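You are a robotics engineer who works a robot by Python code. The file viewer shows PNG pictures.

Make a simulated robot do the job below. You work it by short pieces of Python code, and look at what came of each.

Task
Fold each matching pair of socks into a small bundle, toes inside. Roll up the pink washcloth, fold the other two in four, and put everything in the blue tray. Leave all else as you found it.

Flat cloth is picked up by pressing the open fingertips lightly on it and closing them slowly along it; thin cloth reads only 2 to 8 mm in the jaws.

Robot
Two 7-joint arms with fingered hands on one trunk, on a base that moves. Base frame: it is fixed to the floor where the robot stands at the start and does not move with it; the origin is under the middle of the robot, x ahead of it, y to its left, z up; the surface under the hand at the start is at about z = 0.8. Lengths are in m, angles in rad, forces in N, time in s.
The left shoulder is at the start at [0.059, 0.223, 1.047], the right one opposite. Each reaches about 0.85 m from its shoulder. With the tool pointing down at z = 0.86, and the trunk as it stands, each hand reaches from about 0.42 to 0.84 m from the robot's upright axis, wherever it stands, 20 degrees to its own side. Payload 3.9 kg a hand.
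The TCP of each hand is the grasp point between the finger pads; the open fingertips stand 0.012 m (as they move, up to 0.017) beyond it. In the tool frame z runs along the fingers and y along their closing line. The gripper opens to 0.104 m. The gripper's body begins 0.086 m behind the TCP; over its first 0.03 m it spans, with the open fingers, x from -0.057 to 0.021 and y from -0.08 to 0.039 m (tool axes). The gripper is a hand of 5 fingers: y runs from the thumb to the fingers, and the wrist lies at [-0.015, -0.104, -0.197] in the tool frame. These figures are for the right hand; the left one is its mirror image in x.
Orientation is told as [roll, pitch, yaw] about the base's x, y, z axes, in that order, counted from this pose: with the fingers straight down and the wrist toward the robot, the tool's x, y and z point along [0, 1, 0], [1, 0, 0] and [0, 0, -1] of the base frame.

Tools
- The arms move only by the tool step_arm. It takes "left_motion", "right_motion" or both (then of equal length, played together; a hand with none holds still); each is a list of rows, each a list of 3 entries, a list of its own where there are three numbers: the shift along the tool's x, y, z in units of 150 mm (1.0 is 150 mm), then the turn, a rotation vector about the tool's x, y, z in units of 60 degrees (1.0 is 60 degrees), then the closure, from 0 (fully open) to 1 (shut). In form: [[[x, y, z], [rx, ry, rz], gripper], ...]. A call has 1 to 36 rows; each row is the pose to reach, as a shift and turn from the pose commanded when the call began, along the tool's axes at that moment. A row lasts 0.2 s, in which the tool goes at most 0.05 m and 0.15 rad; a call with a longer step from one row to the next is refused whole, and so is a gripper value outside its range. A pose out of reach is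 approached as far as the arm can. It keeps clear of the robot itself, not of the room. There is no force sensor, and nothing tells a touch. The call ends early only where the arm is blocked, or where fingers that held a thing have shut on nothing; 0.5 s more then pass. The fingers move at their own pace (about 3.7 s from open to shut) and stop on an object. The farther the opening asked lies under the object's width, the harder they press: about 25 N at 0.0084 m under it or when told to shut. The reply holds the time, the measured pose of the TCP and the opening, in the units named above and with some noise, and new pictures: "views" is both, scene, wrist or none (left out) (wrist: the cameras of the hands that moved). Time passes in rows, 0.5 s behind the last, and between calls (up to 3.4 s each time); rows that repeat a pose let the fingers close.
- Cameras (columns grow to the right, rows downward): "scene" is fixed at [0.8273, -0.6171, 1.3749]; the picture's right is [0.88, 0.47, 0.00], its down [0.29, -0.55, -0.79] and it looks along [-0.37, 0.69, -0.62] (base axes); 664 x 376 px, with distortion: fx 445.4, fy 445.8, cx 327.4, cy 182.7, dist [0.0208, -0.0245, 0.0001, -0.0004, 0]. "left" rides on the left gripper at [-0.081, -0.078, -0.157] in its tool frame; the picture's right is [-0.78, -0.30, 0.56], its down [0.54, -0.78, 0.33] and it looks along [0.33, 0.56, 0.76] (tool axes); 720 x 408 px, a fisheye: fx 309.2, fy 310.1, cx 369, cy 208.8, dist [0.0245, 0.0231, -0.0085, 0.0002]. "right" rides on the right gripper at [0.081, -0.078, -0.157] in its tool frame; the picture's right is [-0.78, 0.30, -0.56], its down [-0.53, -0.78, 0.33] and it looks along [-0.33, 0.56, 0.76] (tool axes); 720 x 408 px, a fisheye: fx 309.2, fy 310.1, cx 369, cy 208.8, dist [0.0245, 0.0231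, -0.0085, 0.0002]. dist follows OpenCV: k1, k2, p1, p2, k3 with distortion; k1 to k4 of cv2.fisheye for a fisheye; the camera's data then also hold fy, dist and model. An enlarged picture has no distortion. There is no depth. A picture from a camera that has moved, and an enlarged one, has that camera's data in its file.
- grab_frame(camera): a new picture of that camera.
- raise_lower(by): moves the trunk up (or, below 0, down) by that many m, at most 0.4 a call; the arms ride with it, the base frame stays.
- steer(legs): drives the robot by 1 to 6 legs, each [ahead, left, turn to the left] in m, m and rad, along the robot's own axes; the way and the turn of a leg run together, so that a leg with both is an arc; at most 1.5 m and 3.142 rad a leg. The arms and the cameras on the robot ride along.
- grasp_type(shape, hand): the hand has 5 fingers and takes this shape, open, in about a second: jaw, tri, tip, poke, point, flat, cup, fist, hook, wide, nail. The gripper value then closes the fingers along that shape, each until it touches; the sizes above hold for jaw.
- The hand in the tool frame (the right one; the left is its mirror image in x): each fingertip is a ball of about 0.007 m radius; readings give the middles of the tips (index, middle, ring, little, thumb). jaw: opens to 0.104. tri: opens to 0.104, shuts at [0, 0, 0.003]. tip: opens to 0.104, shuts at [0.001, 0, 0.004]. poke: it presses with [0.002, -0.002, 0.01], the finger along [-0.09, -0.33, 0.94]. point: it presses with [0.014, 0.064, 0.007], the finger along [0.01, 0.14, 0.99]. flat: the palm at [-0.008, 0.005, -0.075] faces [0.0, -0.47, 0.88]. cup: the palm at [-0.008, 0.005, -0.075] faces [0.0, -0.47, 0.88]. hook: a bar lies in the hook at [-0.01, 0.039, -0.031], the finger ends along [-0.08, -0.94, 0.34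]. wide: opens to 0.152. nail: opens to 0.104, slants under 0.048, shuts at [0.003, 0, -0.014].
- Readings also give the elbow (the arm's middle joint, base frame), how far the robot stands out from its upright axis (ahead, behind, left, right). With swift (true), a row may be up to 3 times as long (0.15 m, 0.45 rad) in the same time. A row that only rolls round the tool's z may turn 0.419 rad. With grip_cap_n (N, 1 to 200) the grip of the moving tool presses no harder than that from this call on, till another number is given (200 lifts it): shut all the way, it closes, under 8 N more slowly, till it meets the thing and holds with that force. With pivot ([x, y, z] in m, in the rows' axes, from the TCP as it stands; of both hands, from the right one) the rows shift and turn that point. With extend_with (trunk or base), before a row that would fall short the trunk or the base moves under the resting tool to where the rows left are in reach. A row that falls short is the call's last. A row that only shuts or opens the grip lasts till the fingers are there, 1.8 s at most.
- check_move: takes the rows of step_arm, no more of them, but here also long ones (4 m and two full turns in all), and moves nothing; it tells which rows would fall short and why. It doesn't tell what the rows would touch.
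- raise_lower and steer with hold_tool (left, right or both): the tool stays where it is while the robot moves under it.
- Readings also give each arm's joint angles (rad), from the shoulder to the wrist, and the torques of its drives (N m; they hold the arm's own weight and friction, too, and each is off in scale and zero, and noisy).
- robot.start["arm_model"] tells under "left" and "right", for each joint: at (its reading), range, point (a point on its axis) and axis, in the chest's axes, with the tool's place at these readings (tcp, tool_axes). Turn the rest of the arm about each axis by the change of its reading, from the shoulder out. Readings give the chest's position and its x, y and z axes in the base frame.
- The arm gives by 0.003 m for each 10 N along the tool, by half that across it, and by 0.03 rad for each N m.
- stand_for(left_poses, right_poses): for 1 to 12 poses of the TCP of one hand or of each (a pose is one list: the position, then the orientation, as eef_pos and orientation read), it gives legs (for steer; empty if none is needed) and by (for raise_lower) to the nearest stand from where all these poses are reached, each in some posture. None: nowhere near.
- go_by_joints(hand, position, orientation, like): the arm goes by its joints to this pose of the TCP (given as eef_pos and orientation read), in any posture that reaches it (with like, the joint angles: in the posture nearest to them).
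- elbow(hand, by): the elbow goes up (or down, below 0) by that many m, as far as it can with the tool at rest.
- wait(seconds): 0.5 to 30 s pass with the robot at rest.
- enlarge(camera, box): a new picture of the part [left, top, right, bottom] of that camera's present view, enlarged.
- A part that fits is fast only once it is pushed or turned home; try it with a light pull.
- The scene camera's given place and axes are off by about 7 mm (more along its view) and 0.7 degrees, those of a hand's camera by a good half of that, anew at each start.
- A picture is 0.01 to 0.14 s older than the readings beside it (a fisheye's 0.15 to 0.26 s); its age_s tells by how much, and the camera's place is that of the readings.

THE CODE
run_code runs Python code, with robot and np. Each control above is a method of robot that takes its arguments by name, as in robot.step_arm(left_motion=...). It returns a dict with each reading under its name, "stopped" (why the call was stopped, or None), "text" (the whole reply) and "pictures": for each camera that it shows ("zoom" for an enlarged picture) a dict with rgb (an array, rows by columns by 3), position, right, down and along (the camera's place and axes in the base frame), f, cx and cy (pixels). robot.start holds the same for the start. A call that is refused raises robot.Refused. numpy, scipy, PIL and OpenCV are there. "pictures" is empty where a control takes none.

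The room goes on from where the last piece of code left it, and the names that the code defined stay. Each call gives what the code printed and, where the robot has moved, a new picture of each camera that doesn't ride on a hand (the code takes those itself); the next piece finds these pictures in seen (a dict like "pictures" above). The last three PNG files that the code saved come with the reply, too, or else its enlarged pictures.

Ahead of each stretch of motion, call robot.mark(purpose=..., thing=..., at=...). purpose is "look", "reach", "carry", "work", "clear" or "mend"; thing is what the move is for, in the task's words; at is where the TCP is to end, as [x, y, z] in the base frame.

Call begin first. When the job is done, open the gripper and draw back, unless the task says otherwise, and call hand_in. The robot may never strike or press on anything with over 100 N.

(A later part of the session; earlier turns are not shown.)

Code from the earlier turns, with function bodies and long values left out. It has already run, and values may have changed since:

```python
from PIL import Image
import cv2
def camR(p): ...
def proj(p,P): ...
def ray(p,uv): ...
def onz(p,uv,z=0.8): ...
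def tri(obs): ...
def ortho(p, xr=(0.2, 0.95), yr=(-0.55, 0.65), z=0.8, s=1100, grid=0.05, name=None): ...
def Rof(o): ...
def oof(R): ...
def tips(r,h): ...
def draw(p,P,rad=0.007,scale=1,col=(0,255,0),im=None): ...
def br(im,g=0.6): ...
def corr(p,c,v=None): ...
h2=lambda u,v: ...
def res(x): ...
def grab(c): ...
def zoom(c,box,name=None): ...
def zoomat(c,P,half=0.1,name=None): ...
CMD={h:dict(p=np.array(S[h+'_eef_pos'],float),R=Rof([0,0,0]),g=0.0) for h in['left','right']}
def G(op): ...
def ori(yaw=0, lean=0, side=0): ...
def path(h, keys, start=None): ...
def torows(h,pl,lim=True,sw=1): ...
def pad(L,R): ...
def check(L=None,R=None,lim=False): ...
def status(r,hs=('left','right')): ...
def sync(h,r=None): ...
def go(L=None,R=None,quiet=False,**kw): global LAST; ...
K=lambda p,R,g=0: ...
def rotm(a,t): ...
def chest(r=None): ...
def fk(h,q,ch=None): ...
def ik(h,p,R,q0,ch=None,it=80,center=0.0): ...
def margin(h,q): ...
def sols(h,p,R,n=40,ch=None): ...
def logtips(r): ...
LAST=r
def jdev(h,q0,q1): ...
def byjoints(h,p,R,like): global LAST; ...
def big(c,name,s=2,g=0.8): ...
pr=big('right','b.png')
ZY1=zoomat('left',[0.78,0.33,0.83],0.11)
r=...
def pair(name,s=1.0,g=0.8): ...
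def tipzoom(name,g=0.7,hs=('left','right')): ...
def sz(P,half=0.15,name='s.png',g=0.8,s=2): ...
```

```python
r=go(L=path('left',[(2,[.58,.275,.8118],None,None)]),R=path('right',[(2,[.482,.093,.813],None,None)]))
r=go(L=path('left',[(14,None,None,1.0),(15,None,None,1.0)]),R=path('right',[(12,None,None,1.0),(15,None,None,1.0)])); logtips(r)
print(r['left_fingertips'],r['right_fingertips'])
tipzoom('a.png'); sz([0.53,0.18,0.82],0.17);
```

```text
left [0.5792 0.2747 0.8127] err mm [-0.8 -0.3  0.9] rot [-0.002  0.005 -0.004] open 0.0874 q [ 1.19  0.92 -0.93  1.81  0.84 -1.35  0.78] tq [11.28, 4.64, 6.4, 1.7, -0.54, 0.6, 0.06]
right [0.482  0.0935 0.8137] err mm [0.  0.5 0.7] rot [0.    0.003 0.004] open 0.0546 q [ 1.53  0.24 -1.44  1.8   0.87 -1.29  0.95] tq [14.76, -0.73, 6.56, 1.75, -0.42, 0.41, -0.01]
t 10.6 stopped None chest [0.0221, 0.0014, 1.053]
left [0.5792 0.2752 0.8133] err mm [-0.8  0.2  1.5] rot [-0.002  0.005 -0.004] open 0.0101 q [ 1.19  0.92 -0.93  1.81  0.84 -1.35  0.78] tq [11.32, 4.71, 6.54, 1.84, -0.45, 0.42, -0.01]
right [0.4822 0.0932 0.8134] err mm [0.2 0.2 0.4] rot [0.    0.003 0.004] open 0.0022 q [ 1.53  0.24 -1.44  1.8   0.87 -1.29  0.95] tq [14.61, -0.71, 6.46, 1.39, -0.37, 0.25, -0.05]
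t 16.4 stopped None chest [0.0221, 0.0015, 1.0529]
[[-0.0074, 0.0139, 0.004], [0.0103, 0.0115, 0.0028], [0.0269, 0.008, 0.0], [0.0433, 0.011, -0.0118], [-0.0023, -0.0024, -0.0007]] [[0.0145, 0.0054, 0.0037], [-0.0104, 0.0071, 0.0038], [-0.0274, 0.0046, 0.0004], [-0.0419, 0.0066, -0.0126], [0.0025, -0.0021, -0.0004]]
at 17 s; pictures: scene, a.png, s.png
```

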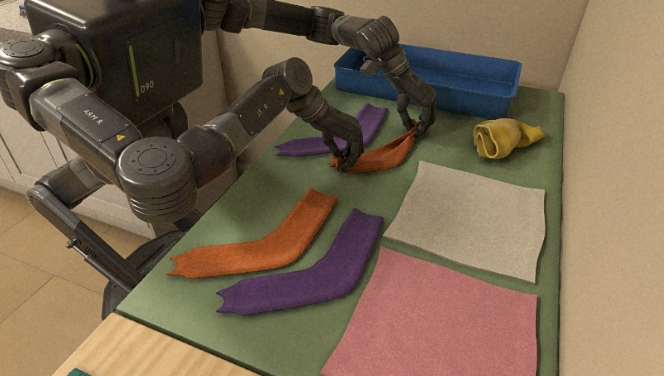

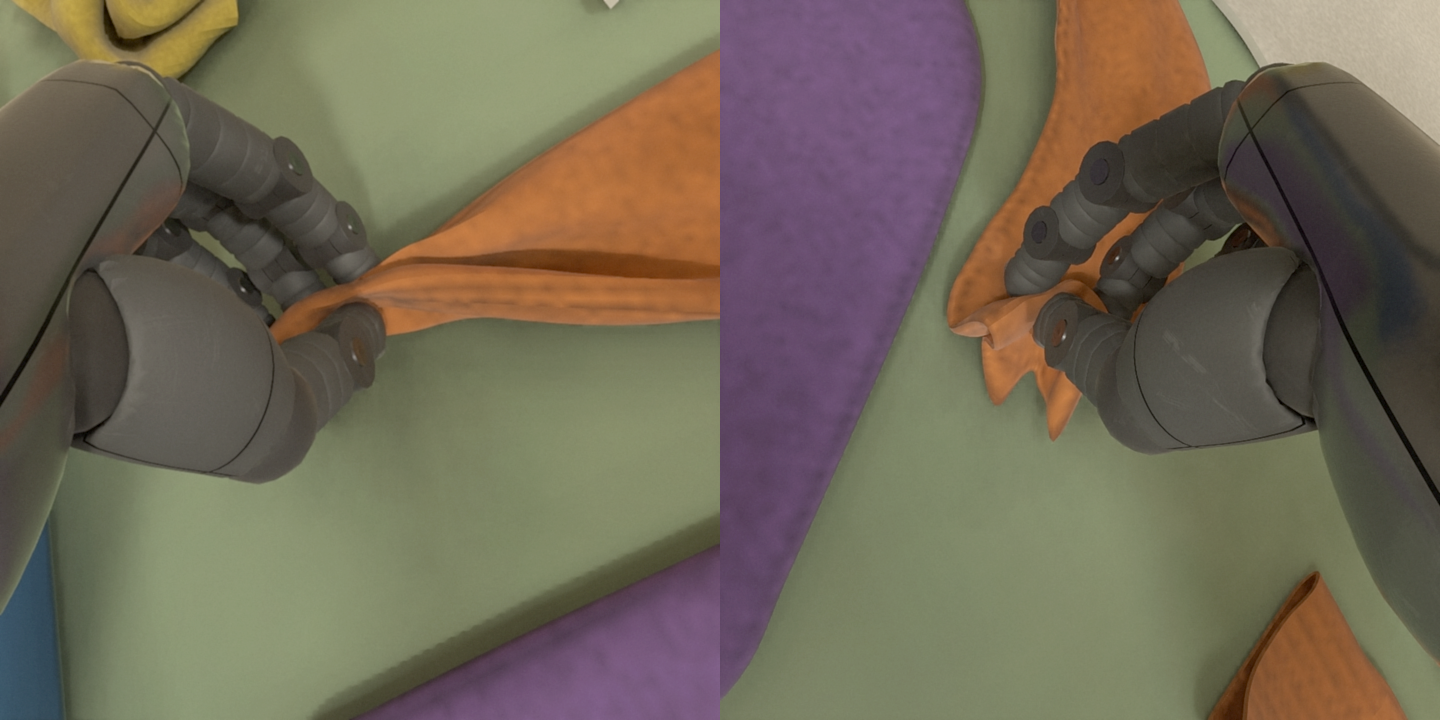

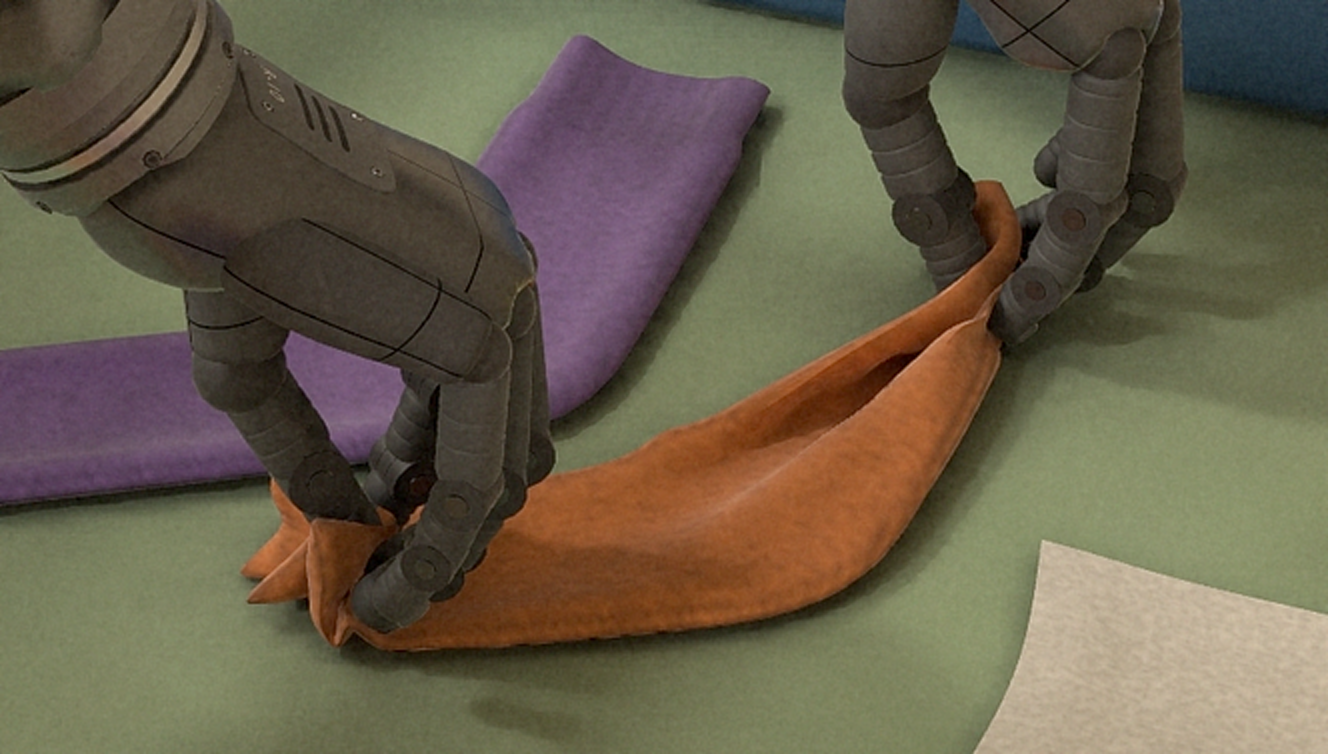

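```python
robot.mark(purpose='carry',thing='orange sock',at=[.501,-.078,.82])
r=go(L=path('left',[(4,[.58,.272,.875],None,None),(10,[.545,.10,.895],None,None),(17,[.505,-.078,.875],None,None)]),
     R=path('right',[(4,[.482,.09,.875],None,None),(10,[.447,-.082,.895],None,None),(17,[.410,-.258,.875],None,None)]))
pair('a.png',1.0); sz([0.46,-0.17,0.84],0.2);
```

```text
left [ 0.5038 -0.0776  0.8772] err mm [-1.2  0.4  2.2] rot [-0.003  0.005 -0.003] open 0.0065 q [ 1.65  0.09 -1.38  1.71  0.85 -1.75  1.5 ] tq [13.31, -0.47, 6.81, 0.51, -0.68, -0.08, 0.04]
right [ 0.4098 -0.2588  0.8744] err mm [-0.2 -0.8 -0.6] rot [0.    0.003 0.004] open 0.0006 q [ 1.47  1.43 -1.17  2.3   1.47 -1.06  0.26] tq [7.59, 2.93, 6.42, 0.07, -0.1, 0.77, -0.09]
t 22.1 stopped None chest [0.0215, -0.0019, 1.053]
at 22 s; pictures: scene, a.png, s.png
```

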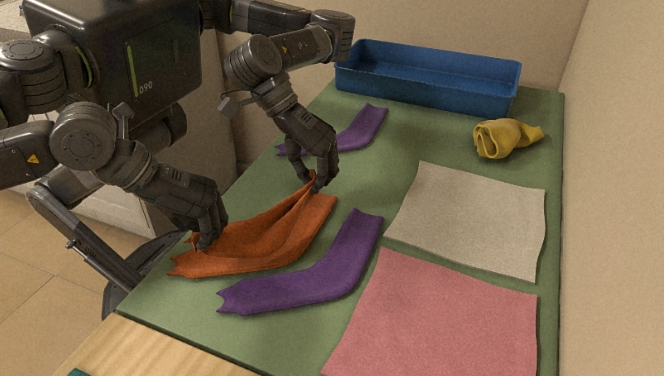

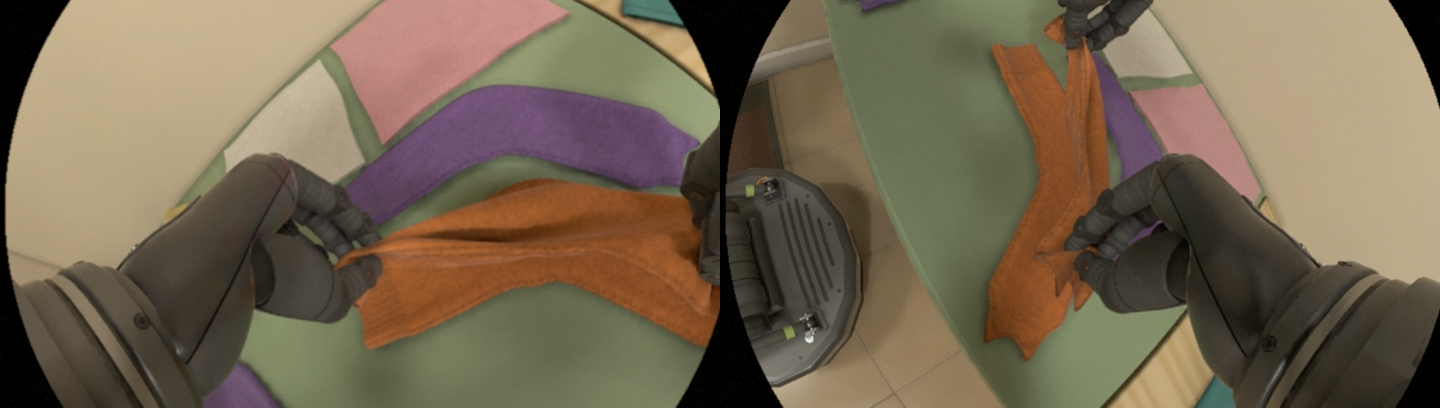

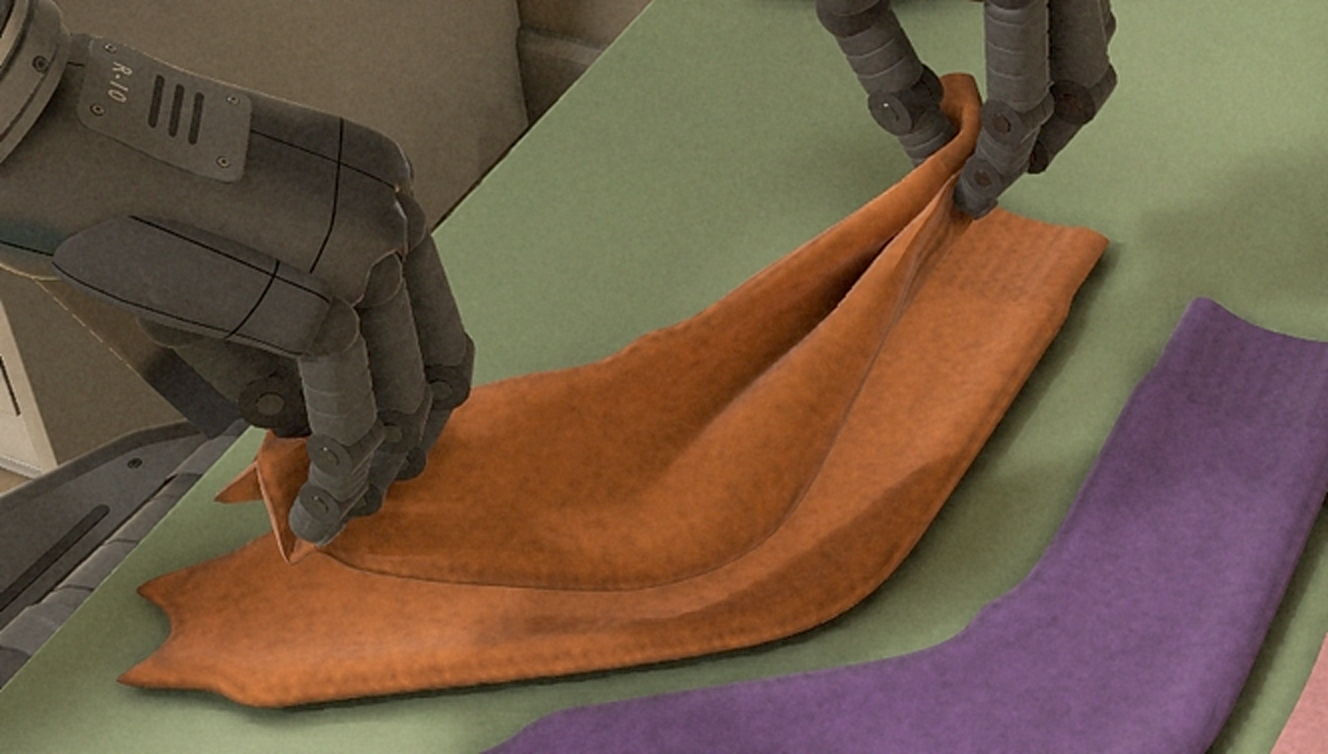

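```python
robot.mark(purpose='carry',thing='orange sock',at=[.502,-.078,.821])
r=go(L=path('left',[(3,[.515,-.080,.85],None,None),(7,[.502,-.078,.822],None,None)]),
     R=path('right',[(3,[.430,-.250,.85],None,None),(7,[.424,-.245,.820],None,None)]))
sz([0.46,-0.17,0.82],0.2,'s0.png');
robot.mark(purpose='clear',thing='orange sock',at=[.403,-.26,.82])
r=go(L=path('left',[(1,None,None,0.95),(13,[.502,-.078,.823],None,G(0.07))]),
     R=path('right',[(1,None,None,0.95),(2,[.424,-.245,.820],None,0.9),(11,[.403,-.260,.820],None,G(0.056)),(13,None,None,None)]))
tipzoom('a.png'); sz([0.46,-0.17,0.82],0.2);
```

```text
left [ 0.4998 -0.0779  0.8236] err mm [-2.2  0.1  1.6] rot [-0.003  0.003 -0.003] open 0.0065 q [ 1.56  0.1  -1.45  1.72  0.75 -1.7   1.54] tq [13.54, 0.05, 6.82, 0.61, -0.66, 0.06, -0.02]
right [ 0.4232 -0.2451  0.8197] err mm [-0.8 -0.1 -0.3] rot [0.    0.003 0.004] open 0.0006 q [ 1.35  1.36 -1.24  2.27  1.28 -0.96  0.32] tq [8.2, 3.71, 6.2, 1.02, -0.01, 0.56, -0.06]
t 24.2 stopped None chest [0.0215, -0.002, 1.0531]
left [ 0.5004 -0.0779  0.8246] err mm [-1.6  0.1  1.6] rot [-0.003  0.005 -0.003] open 0.0683 q [ 1.56  0.1  -1.45  1.72  0.75 -1.7   1.54] tq [13.85, 0.07, 6.52, 1.07, -0.71, 0.05, 0.05]
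right [ 0.4026 -0.2606  0.8202] err mm [-0.4 -0.6  0.2] rot [0.001 0.003 0.004] open 0.0549 q [ 1.32  1.46 -1.24  2.32  1.32 -0.92  0.28] tq [7.4, 3.76, 6.43, 0.89, -0.12, 0.72, -0.03]
t 29.3 stopped None chest [0.0214, -0.0021, 1.053]
at 29 s; pictures: scene, s0.png, a.png, s.png
```

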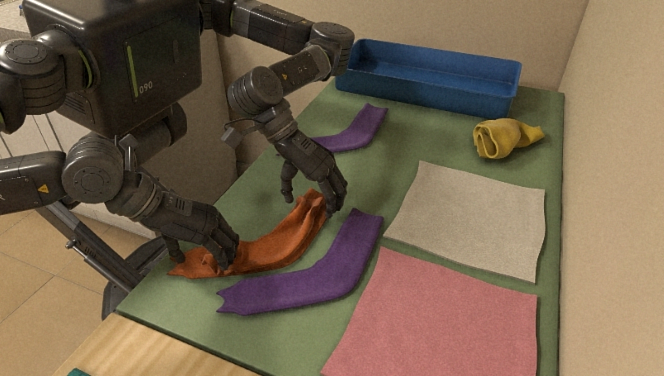

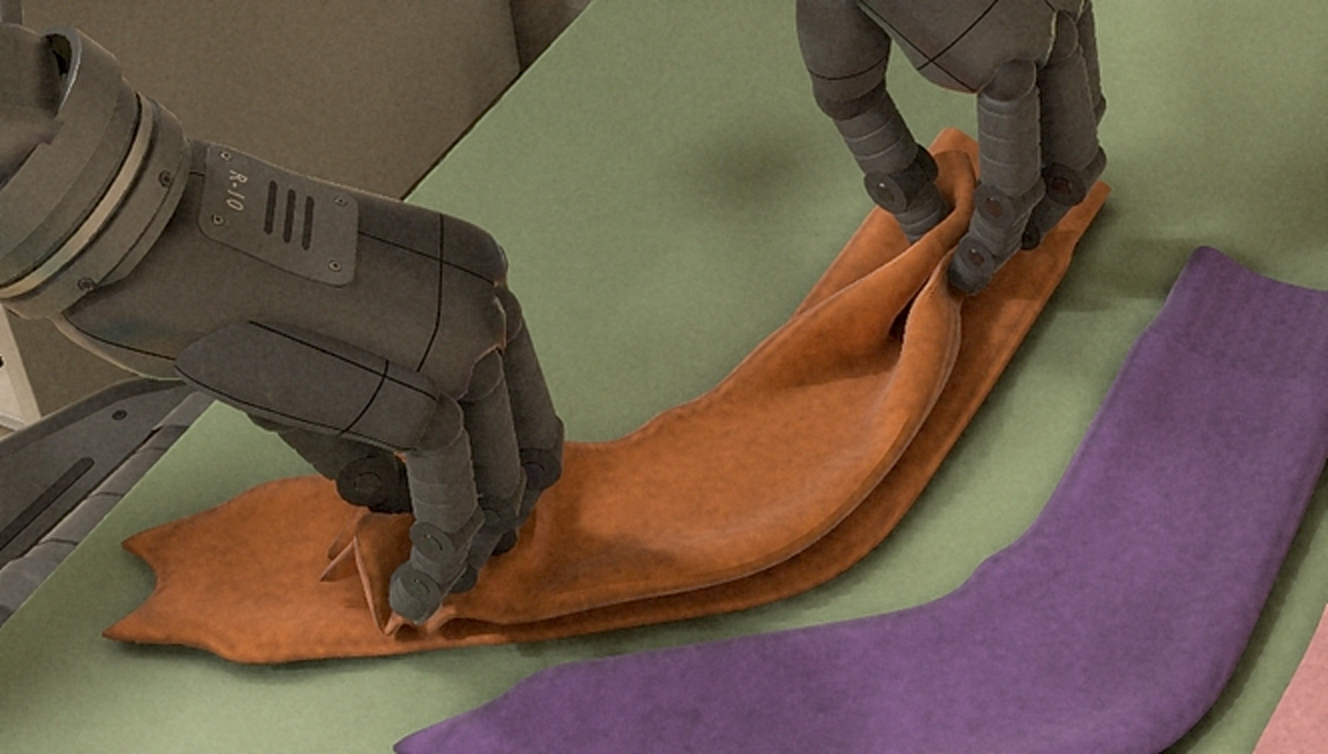

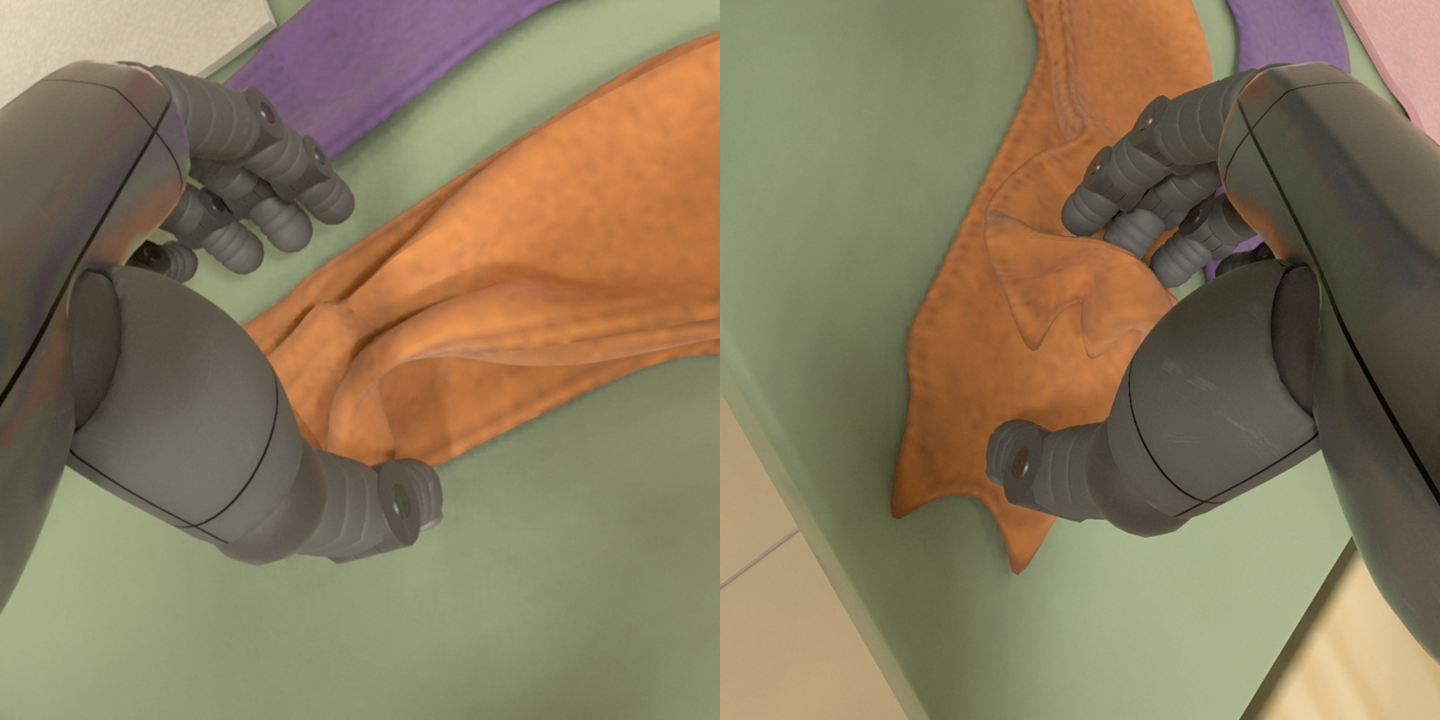

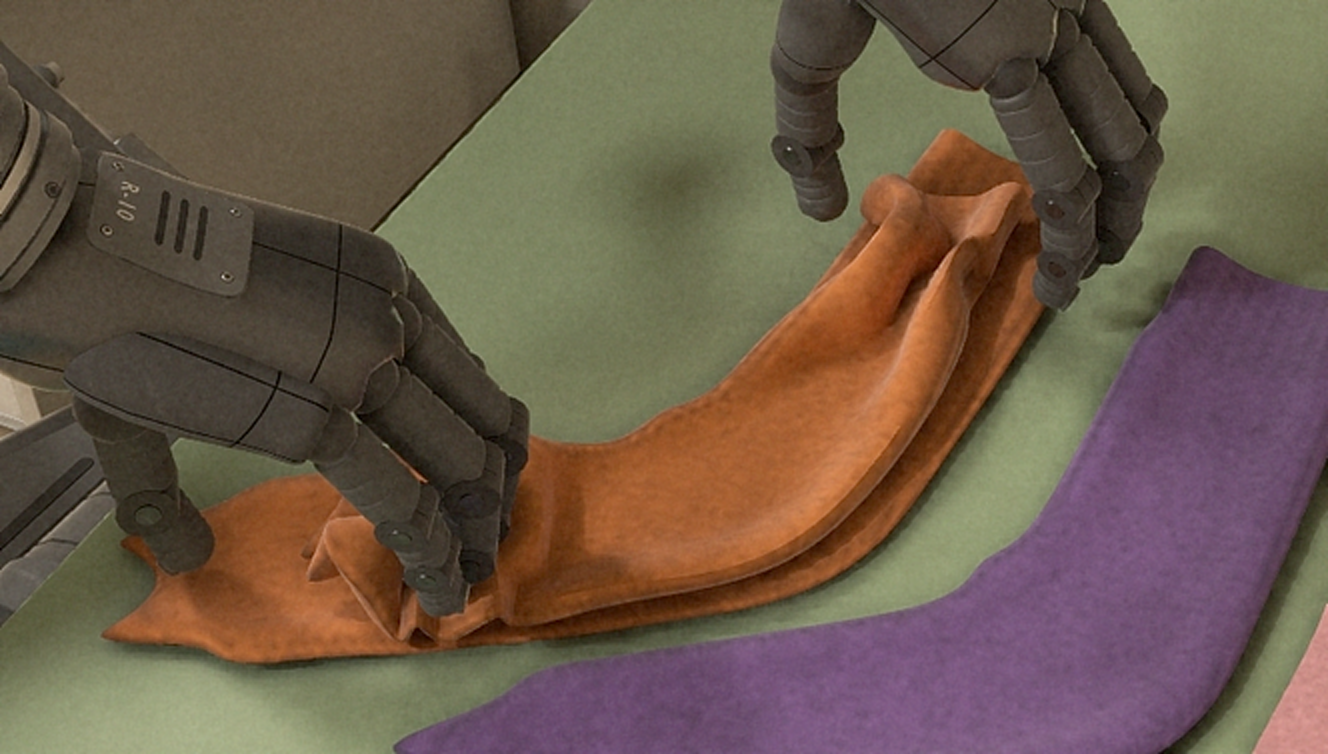

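```python
robot.mark(purpose='reach',thing='orange sock',at=[.50,-.03,.86])
r=go(L=path('left',[(2,[.502,-.074,.85],None,None),(5,[.502,-.02,.87],None,None)]),
     R=path('right',[(2,[.403,-.26,.85],None,None),(5,[.39,-.27,.862],None,G(0.04))]))
tipzoom('a.png'); zs=sz([0.46,-0.17,0.82],0.2);
pl=grab('left'); pr=grab('right')
a=ortho(pl,xr=(0.32,0.6),yr=(-0.36,0.03),z=0.812,s=1800,grid=0.02);b=ortho(pr,xr=(0.32,0.6),yr=(-0.36,0.03),z=0.812,s=1800,grid=0.02);c=ortho(zs,xr=(0.32,0.6),yr=(-0.36,0.03),z=0.812,s=1800,grid=0.02)
Image.fromarray(br(np.vstack([np.hstack([a,b]),np.hstack([c,c*0])]),0.8)).save('b.png')
```

```text
left [ 0.5003 -0.0201  0.8716] err mm [-1.7 -0.1  1.6] rot [-0.005  0.003 -0.003] open 0.0683 q [ 1.62  0.27 -1.36  1.87  0.85 -1.76  1.48] tq [14.36, -0.05, 6.68, 0.35, -0.64, 0.01, -0.03]
right [ 0.3899 -0.2705  0.8618] err mm [-0.1 -0.5 -0.2] rot [0.    0.003 0.006] open 0.0385 q [ 1.4   1.53 -1.16  2.35  1.48 -1.    0.22] tq [6.25, 3.38, 6.2, -0.19, -0.01, 0.72, -0.08]
t 30.8 stopped None chest [0.0216, -0.0017, 1.0522]
at 31 s; pictures: scene, a.png, s.png, b.png
```

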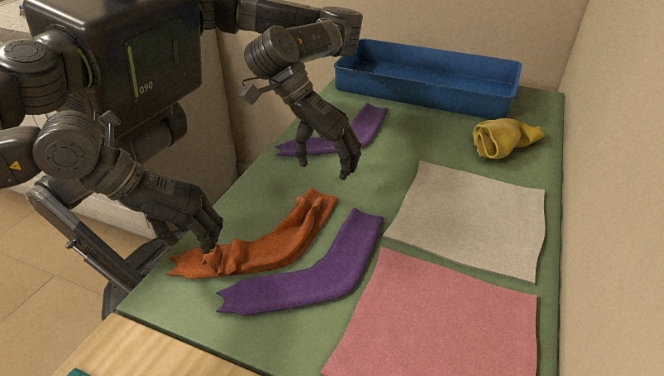

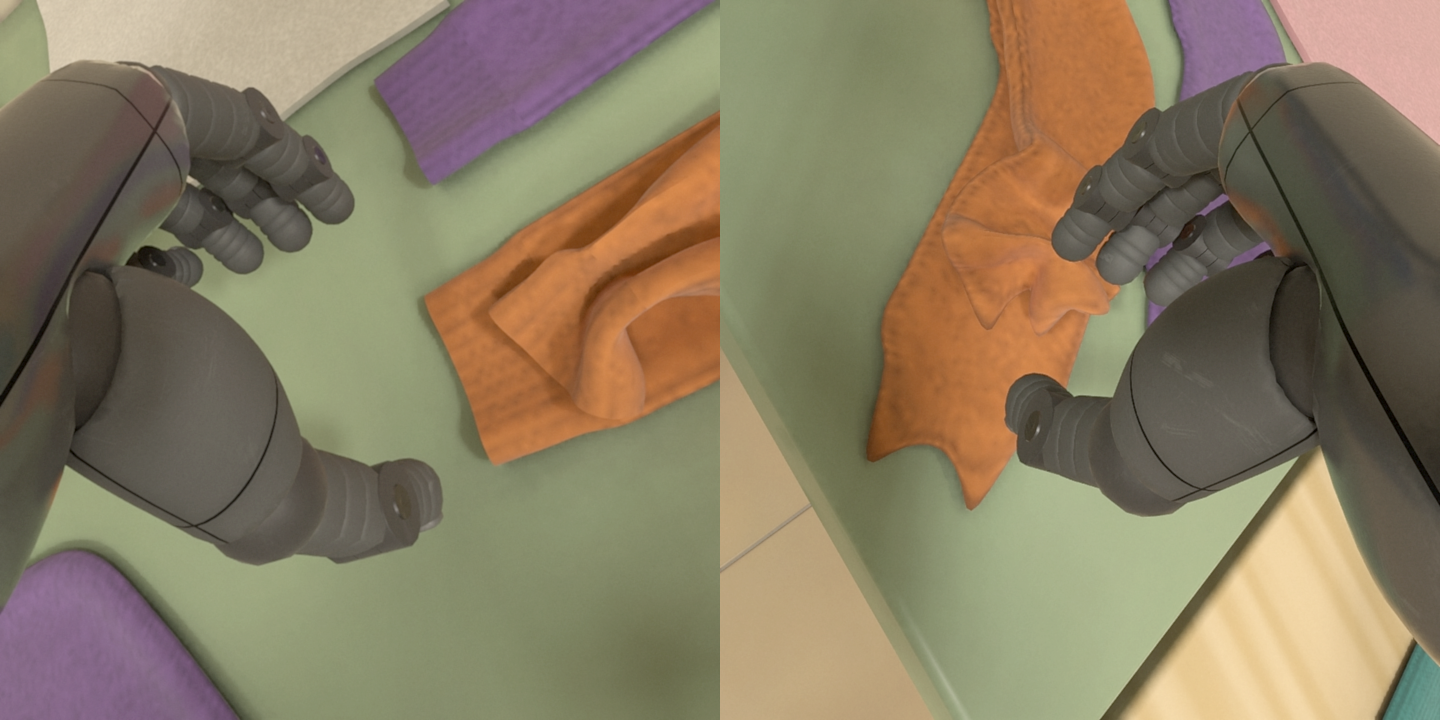

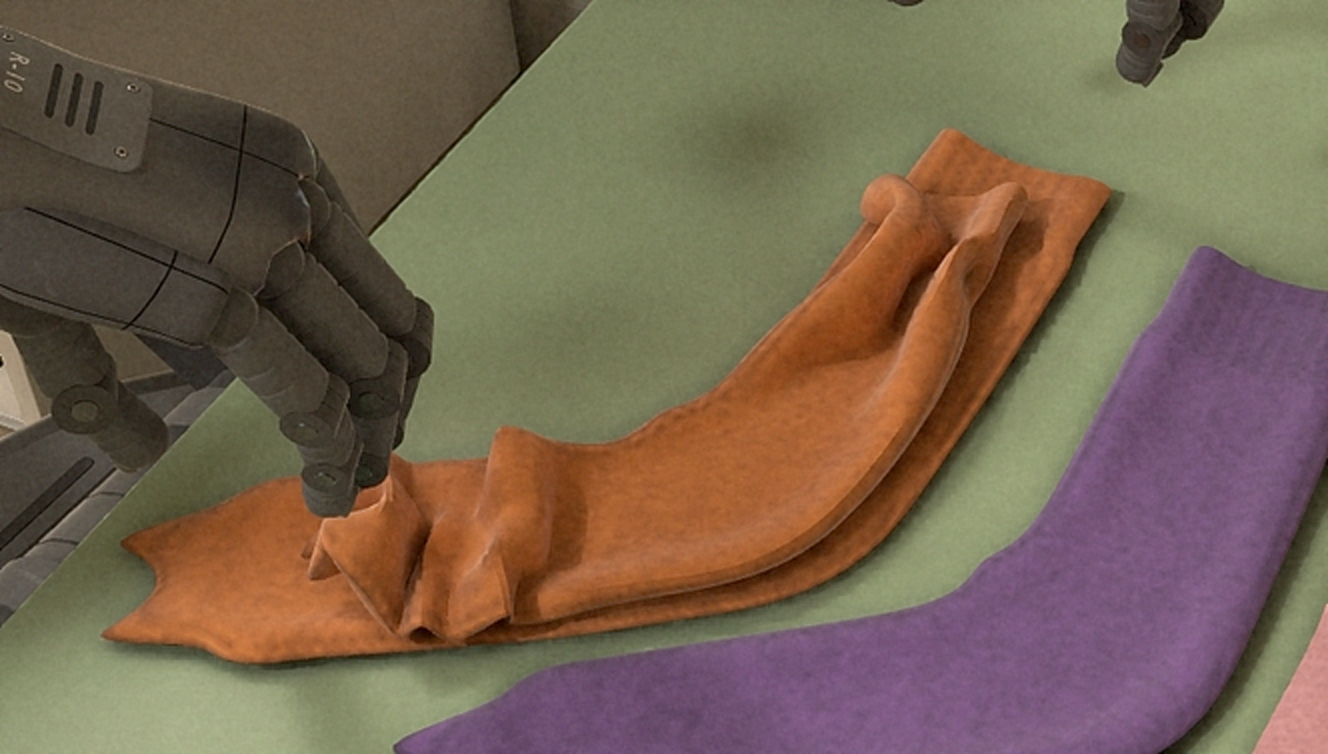

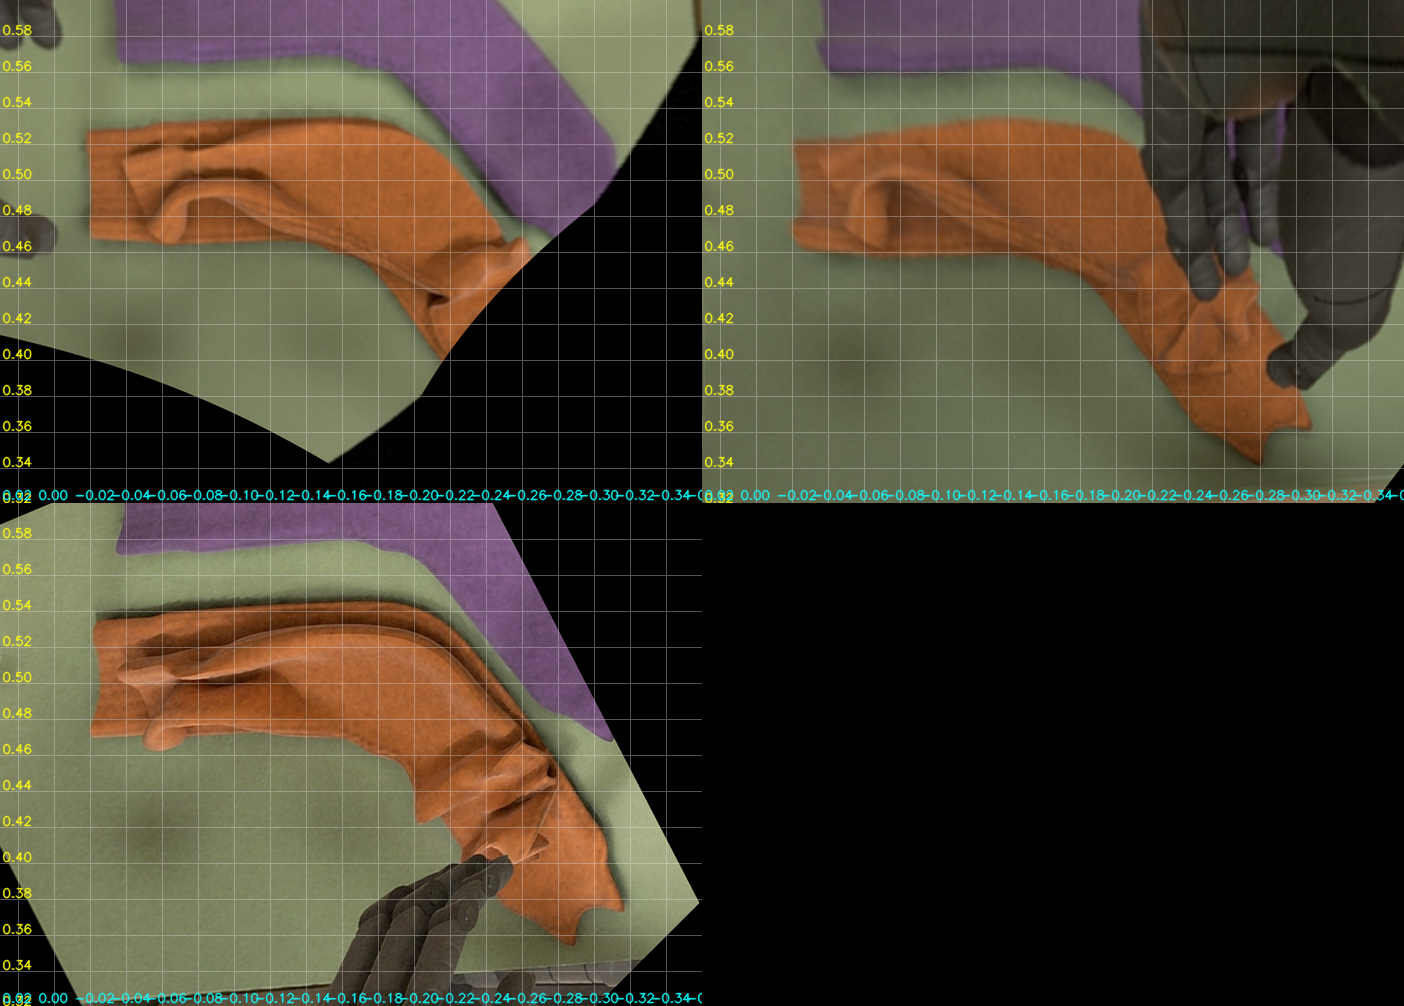

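```python
def half(op): return op/2+0.0072
def at_fingers(h,c,R,op):  # c: middle between index and middle tip centres
    return np.array(c)-R@np.array([-0.0025 if h=='right' else 0.0025,half(op),0.004])
def at_thumb(h,c,R,op): return np.array(c)-R@np.array([0,-half(op),0.003])
Rr=ori(36,-12); op=0.0385
u=np.array([.81,.587,0])
c0=np.array([.405,-.261,.8115])
robot.mark(purpose='work',thing='orange socks',at=list(at_fingers('right',c0-0.052*u,Rr,op)))
r=go(L=path('left',[(5,[.502,-.115,.852],None,G(0.03)),(8,[.502,-.122,.826],None,G(0.022)),(10,[.502,-.122,.8165],None,None),(19,None,None,None)]),
     R=path('right',[(5,at_fingers('right',c0+0.006*u+[0,0,.035],Rr,op),Rr,None),(8,at_fingers('right',c0+0.003*u+[0,0,.012],Rr,op),None,None),(11,at_fingers('right',c0,Rr,op),None,None),(19,at_fingers('right',c0-0.052*u,Rr,op),None,None)]))
tipzoom('a.png'); zs=sz([0.46,-0.17,0.82],0.2);
```

```text
left [ 0.5005 -0.122   0.8183] err mm [-1.5  0.   1.8] rot [-0.003  0.005 -0.003] open 0.0195 q [ 1.58 -0.02 -1.5   1.58  0.77 -1.66  1.57] tq [13.63, 0.3, 6.66, 0.41, -0.75, 0.03, -0.02]
right [ 0.3405 -0.3039  0.8207] err mm [-0.7  0.3 -0.2] rot [ 0.006 -0.003  0.001] open 0.0387 q [ 1.36  1.6  -1.24  2.38  1.47 -1.1   0.18] tq [5.51, 3.54, 5.61, 0.17, 0.08, 0.3, -0.07]
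t 35.2 stopped None chest [0.0208, -0.0023, 1.0536]
at 35 s; pictures: scene, a.png, s.png
```

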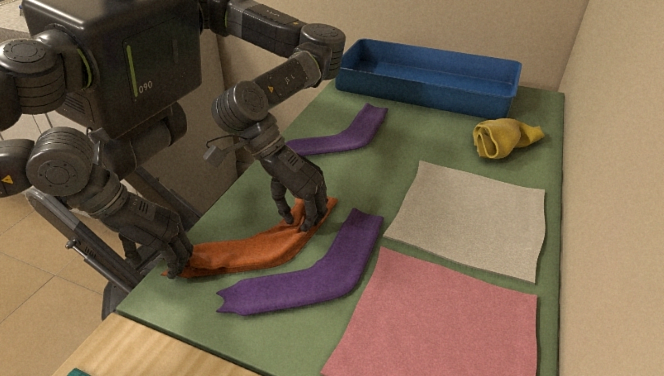

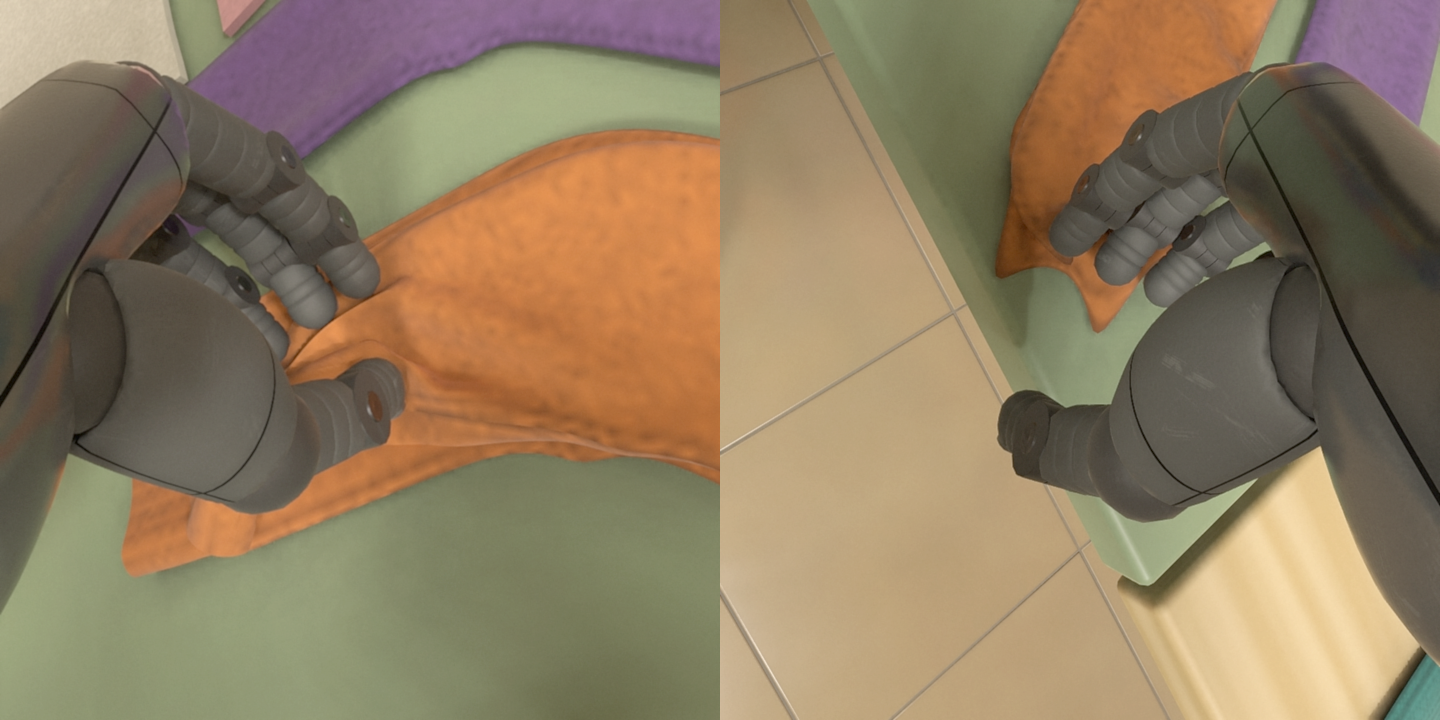

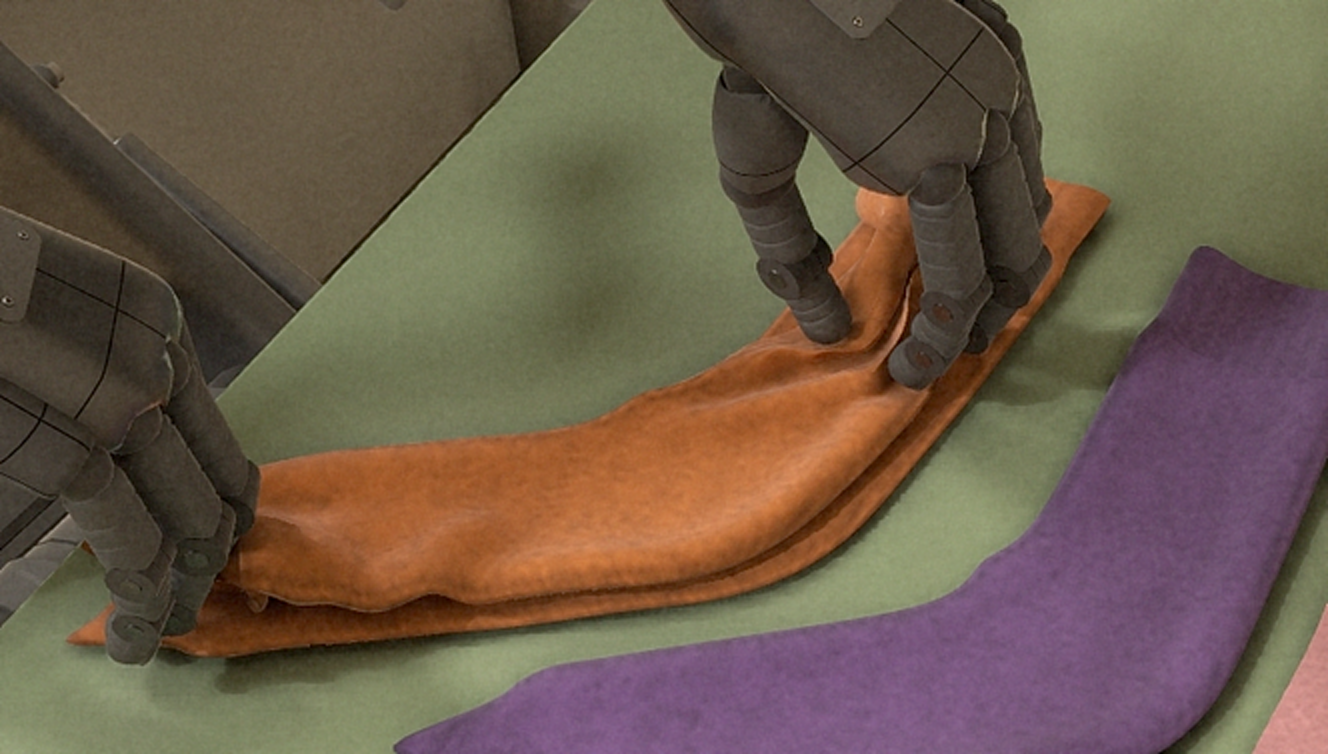

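```python
pr=grab('right'); zr_=zoom('right',[200,60,500,360])
a=ortho(zr_,xr=(0.30,0.50),yr=(-0.36,-0.16),z=0.806,s=3500,grid=0.02);b=ortho(zs,xr=(0.30,0.50),yr=(-0.36,-0.16),z=0.806,s=3500,grid=0.02)
Image.fromarray(br(np.hstack([a,b]),0.8)).save('b.png')
print(tips(LAST,'right').round(4))
check(R=[K([.38,-.28,.813],ori(36)),K([.44,-.225,.885],ori(50,-20)),K([.494,-.14,.84],ori(65,-40))],L=[K([.5,-.05,.87],ori(0)),K([.5,.05,.87],ori(-30)),K([.5,.05,.87],ori(-60))]);
```

```text
[[ 0.3571 -0.2829  0.8113]
 [ 0.3675 -0.2977  0.811 ]
 [ 0.378  -0.3101  0.8132]
 [ 0.3909 -0.3203  0.8265]
 [ 0.3177 -0.3198  0.8242]]
every row is in reach
left fingertips at the last pose, as now bent (base frame): [[0.502, 0.034, 0.868], [0.516, 0.043, 0.867], [0.527, 0.055, 0.871], [0.541, 0.061, 0.884], [0.491, 0.064, 0.869]]
right fingertips at the last pose, as now bent (base frame): [[0.495, -0.121, 0.82], [0.512, -0.128, 0.82], [0.527, -0.133, 0.821], [0.546, -0.131, 0.83], [0.484, -0.161, 0.856]]
at 35 s; pictures: scene, b.png
```

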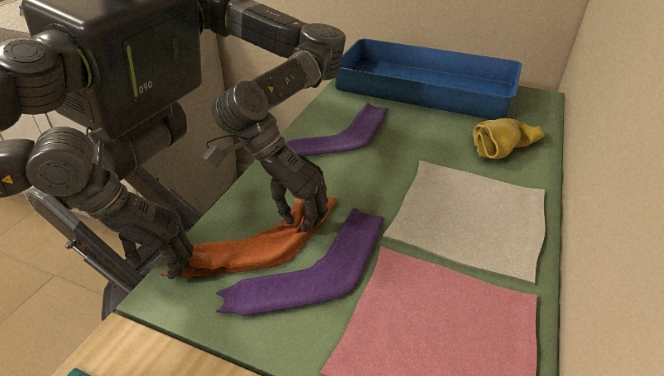

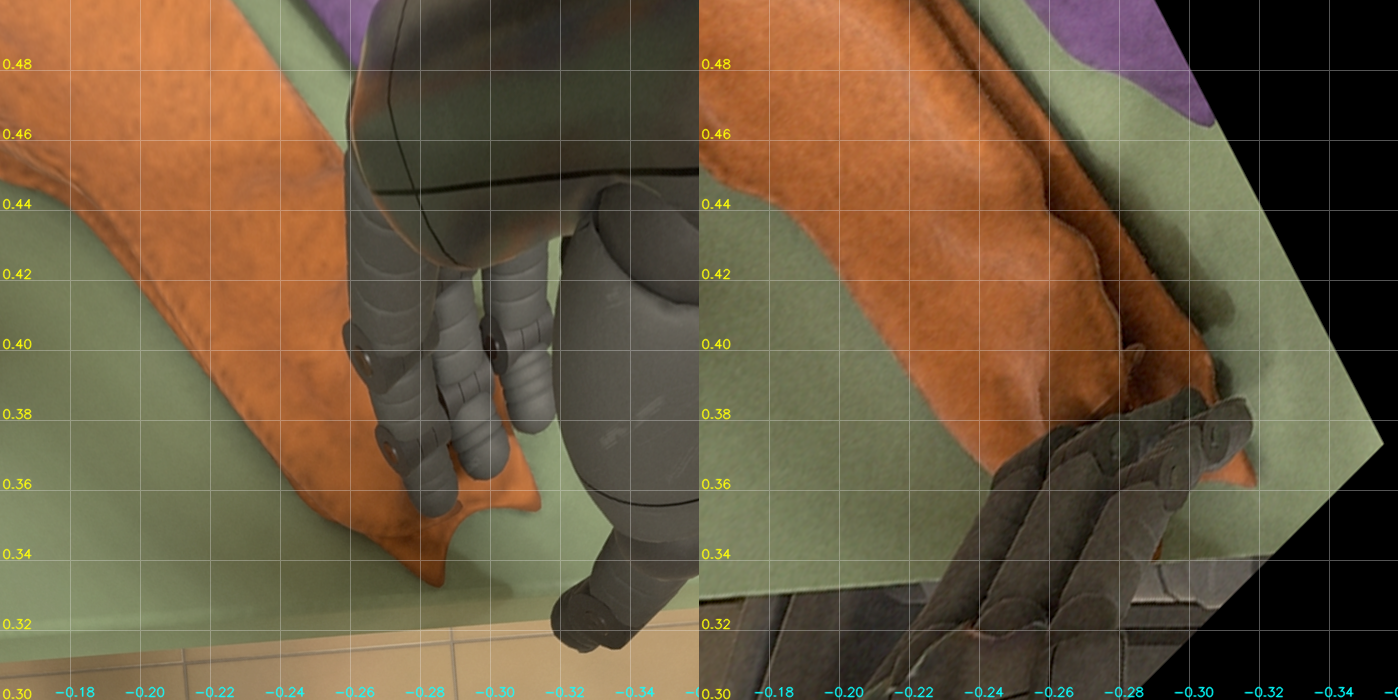

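```python
Rr=ori(36,3)
p0=np.array([.365,-.283,.8125])
robot.mark(purpose='reach',thing='orange socks',at=list(p0))
r=go(R=path('right',[(2,[.343,-.301,.840],ori(36,-7),None),(4,[.361,-.286,.838],Rr,None),(7,p0,None,None),(8,None,None,None),(17,p0+0.017*u,None,0.99),(19,None,None,1.0)]),grip_cap_n=12)
print(r['right_fingertips'])
tipzoom('a.png'); zs=sz([0.43,-0.22,0.82],0.15);
```

```text
right [ 0.3787 -0.2734  0.8134] err mm [-0.1 -0.4  0.9] rot [-0.002 -0.001  0.002] open 0.0108 q [ 1.3   1.6  -1.31  2.39  1.29 -0.76  0.24] tq [4.84, 4.07, 5.01, 0.48, -0.19, 0.37, -0.07]
t 40.0 stopped None chest [0.0205, -0.0022, 1.0536]
[[0.0058, 0.0103, 0.0031], [-0.0109, 0.0096, 0.0022], [-0.0269, 0.0078, -0.0009], [-0.0428, 0.0102, -0.0123], [0.0013, -0.0048, 0.0002]]
at 40 s; pictures: scene, a.png, s.png
```

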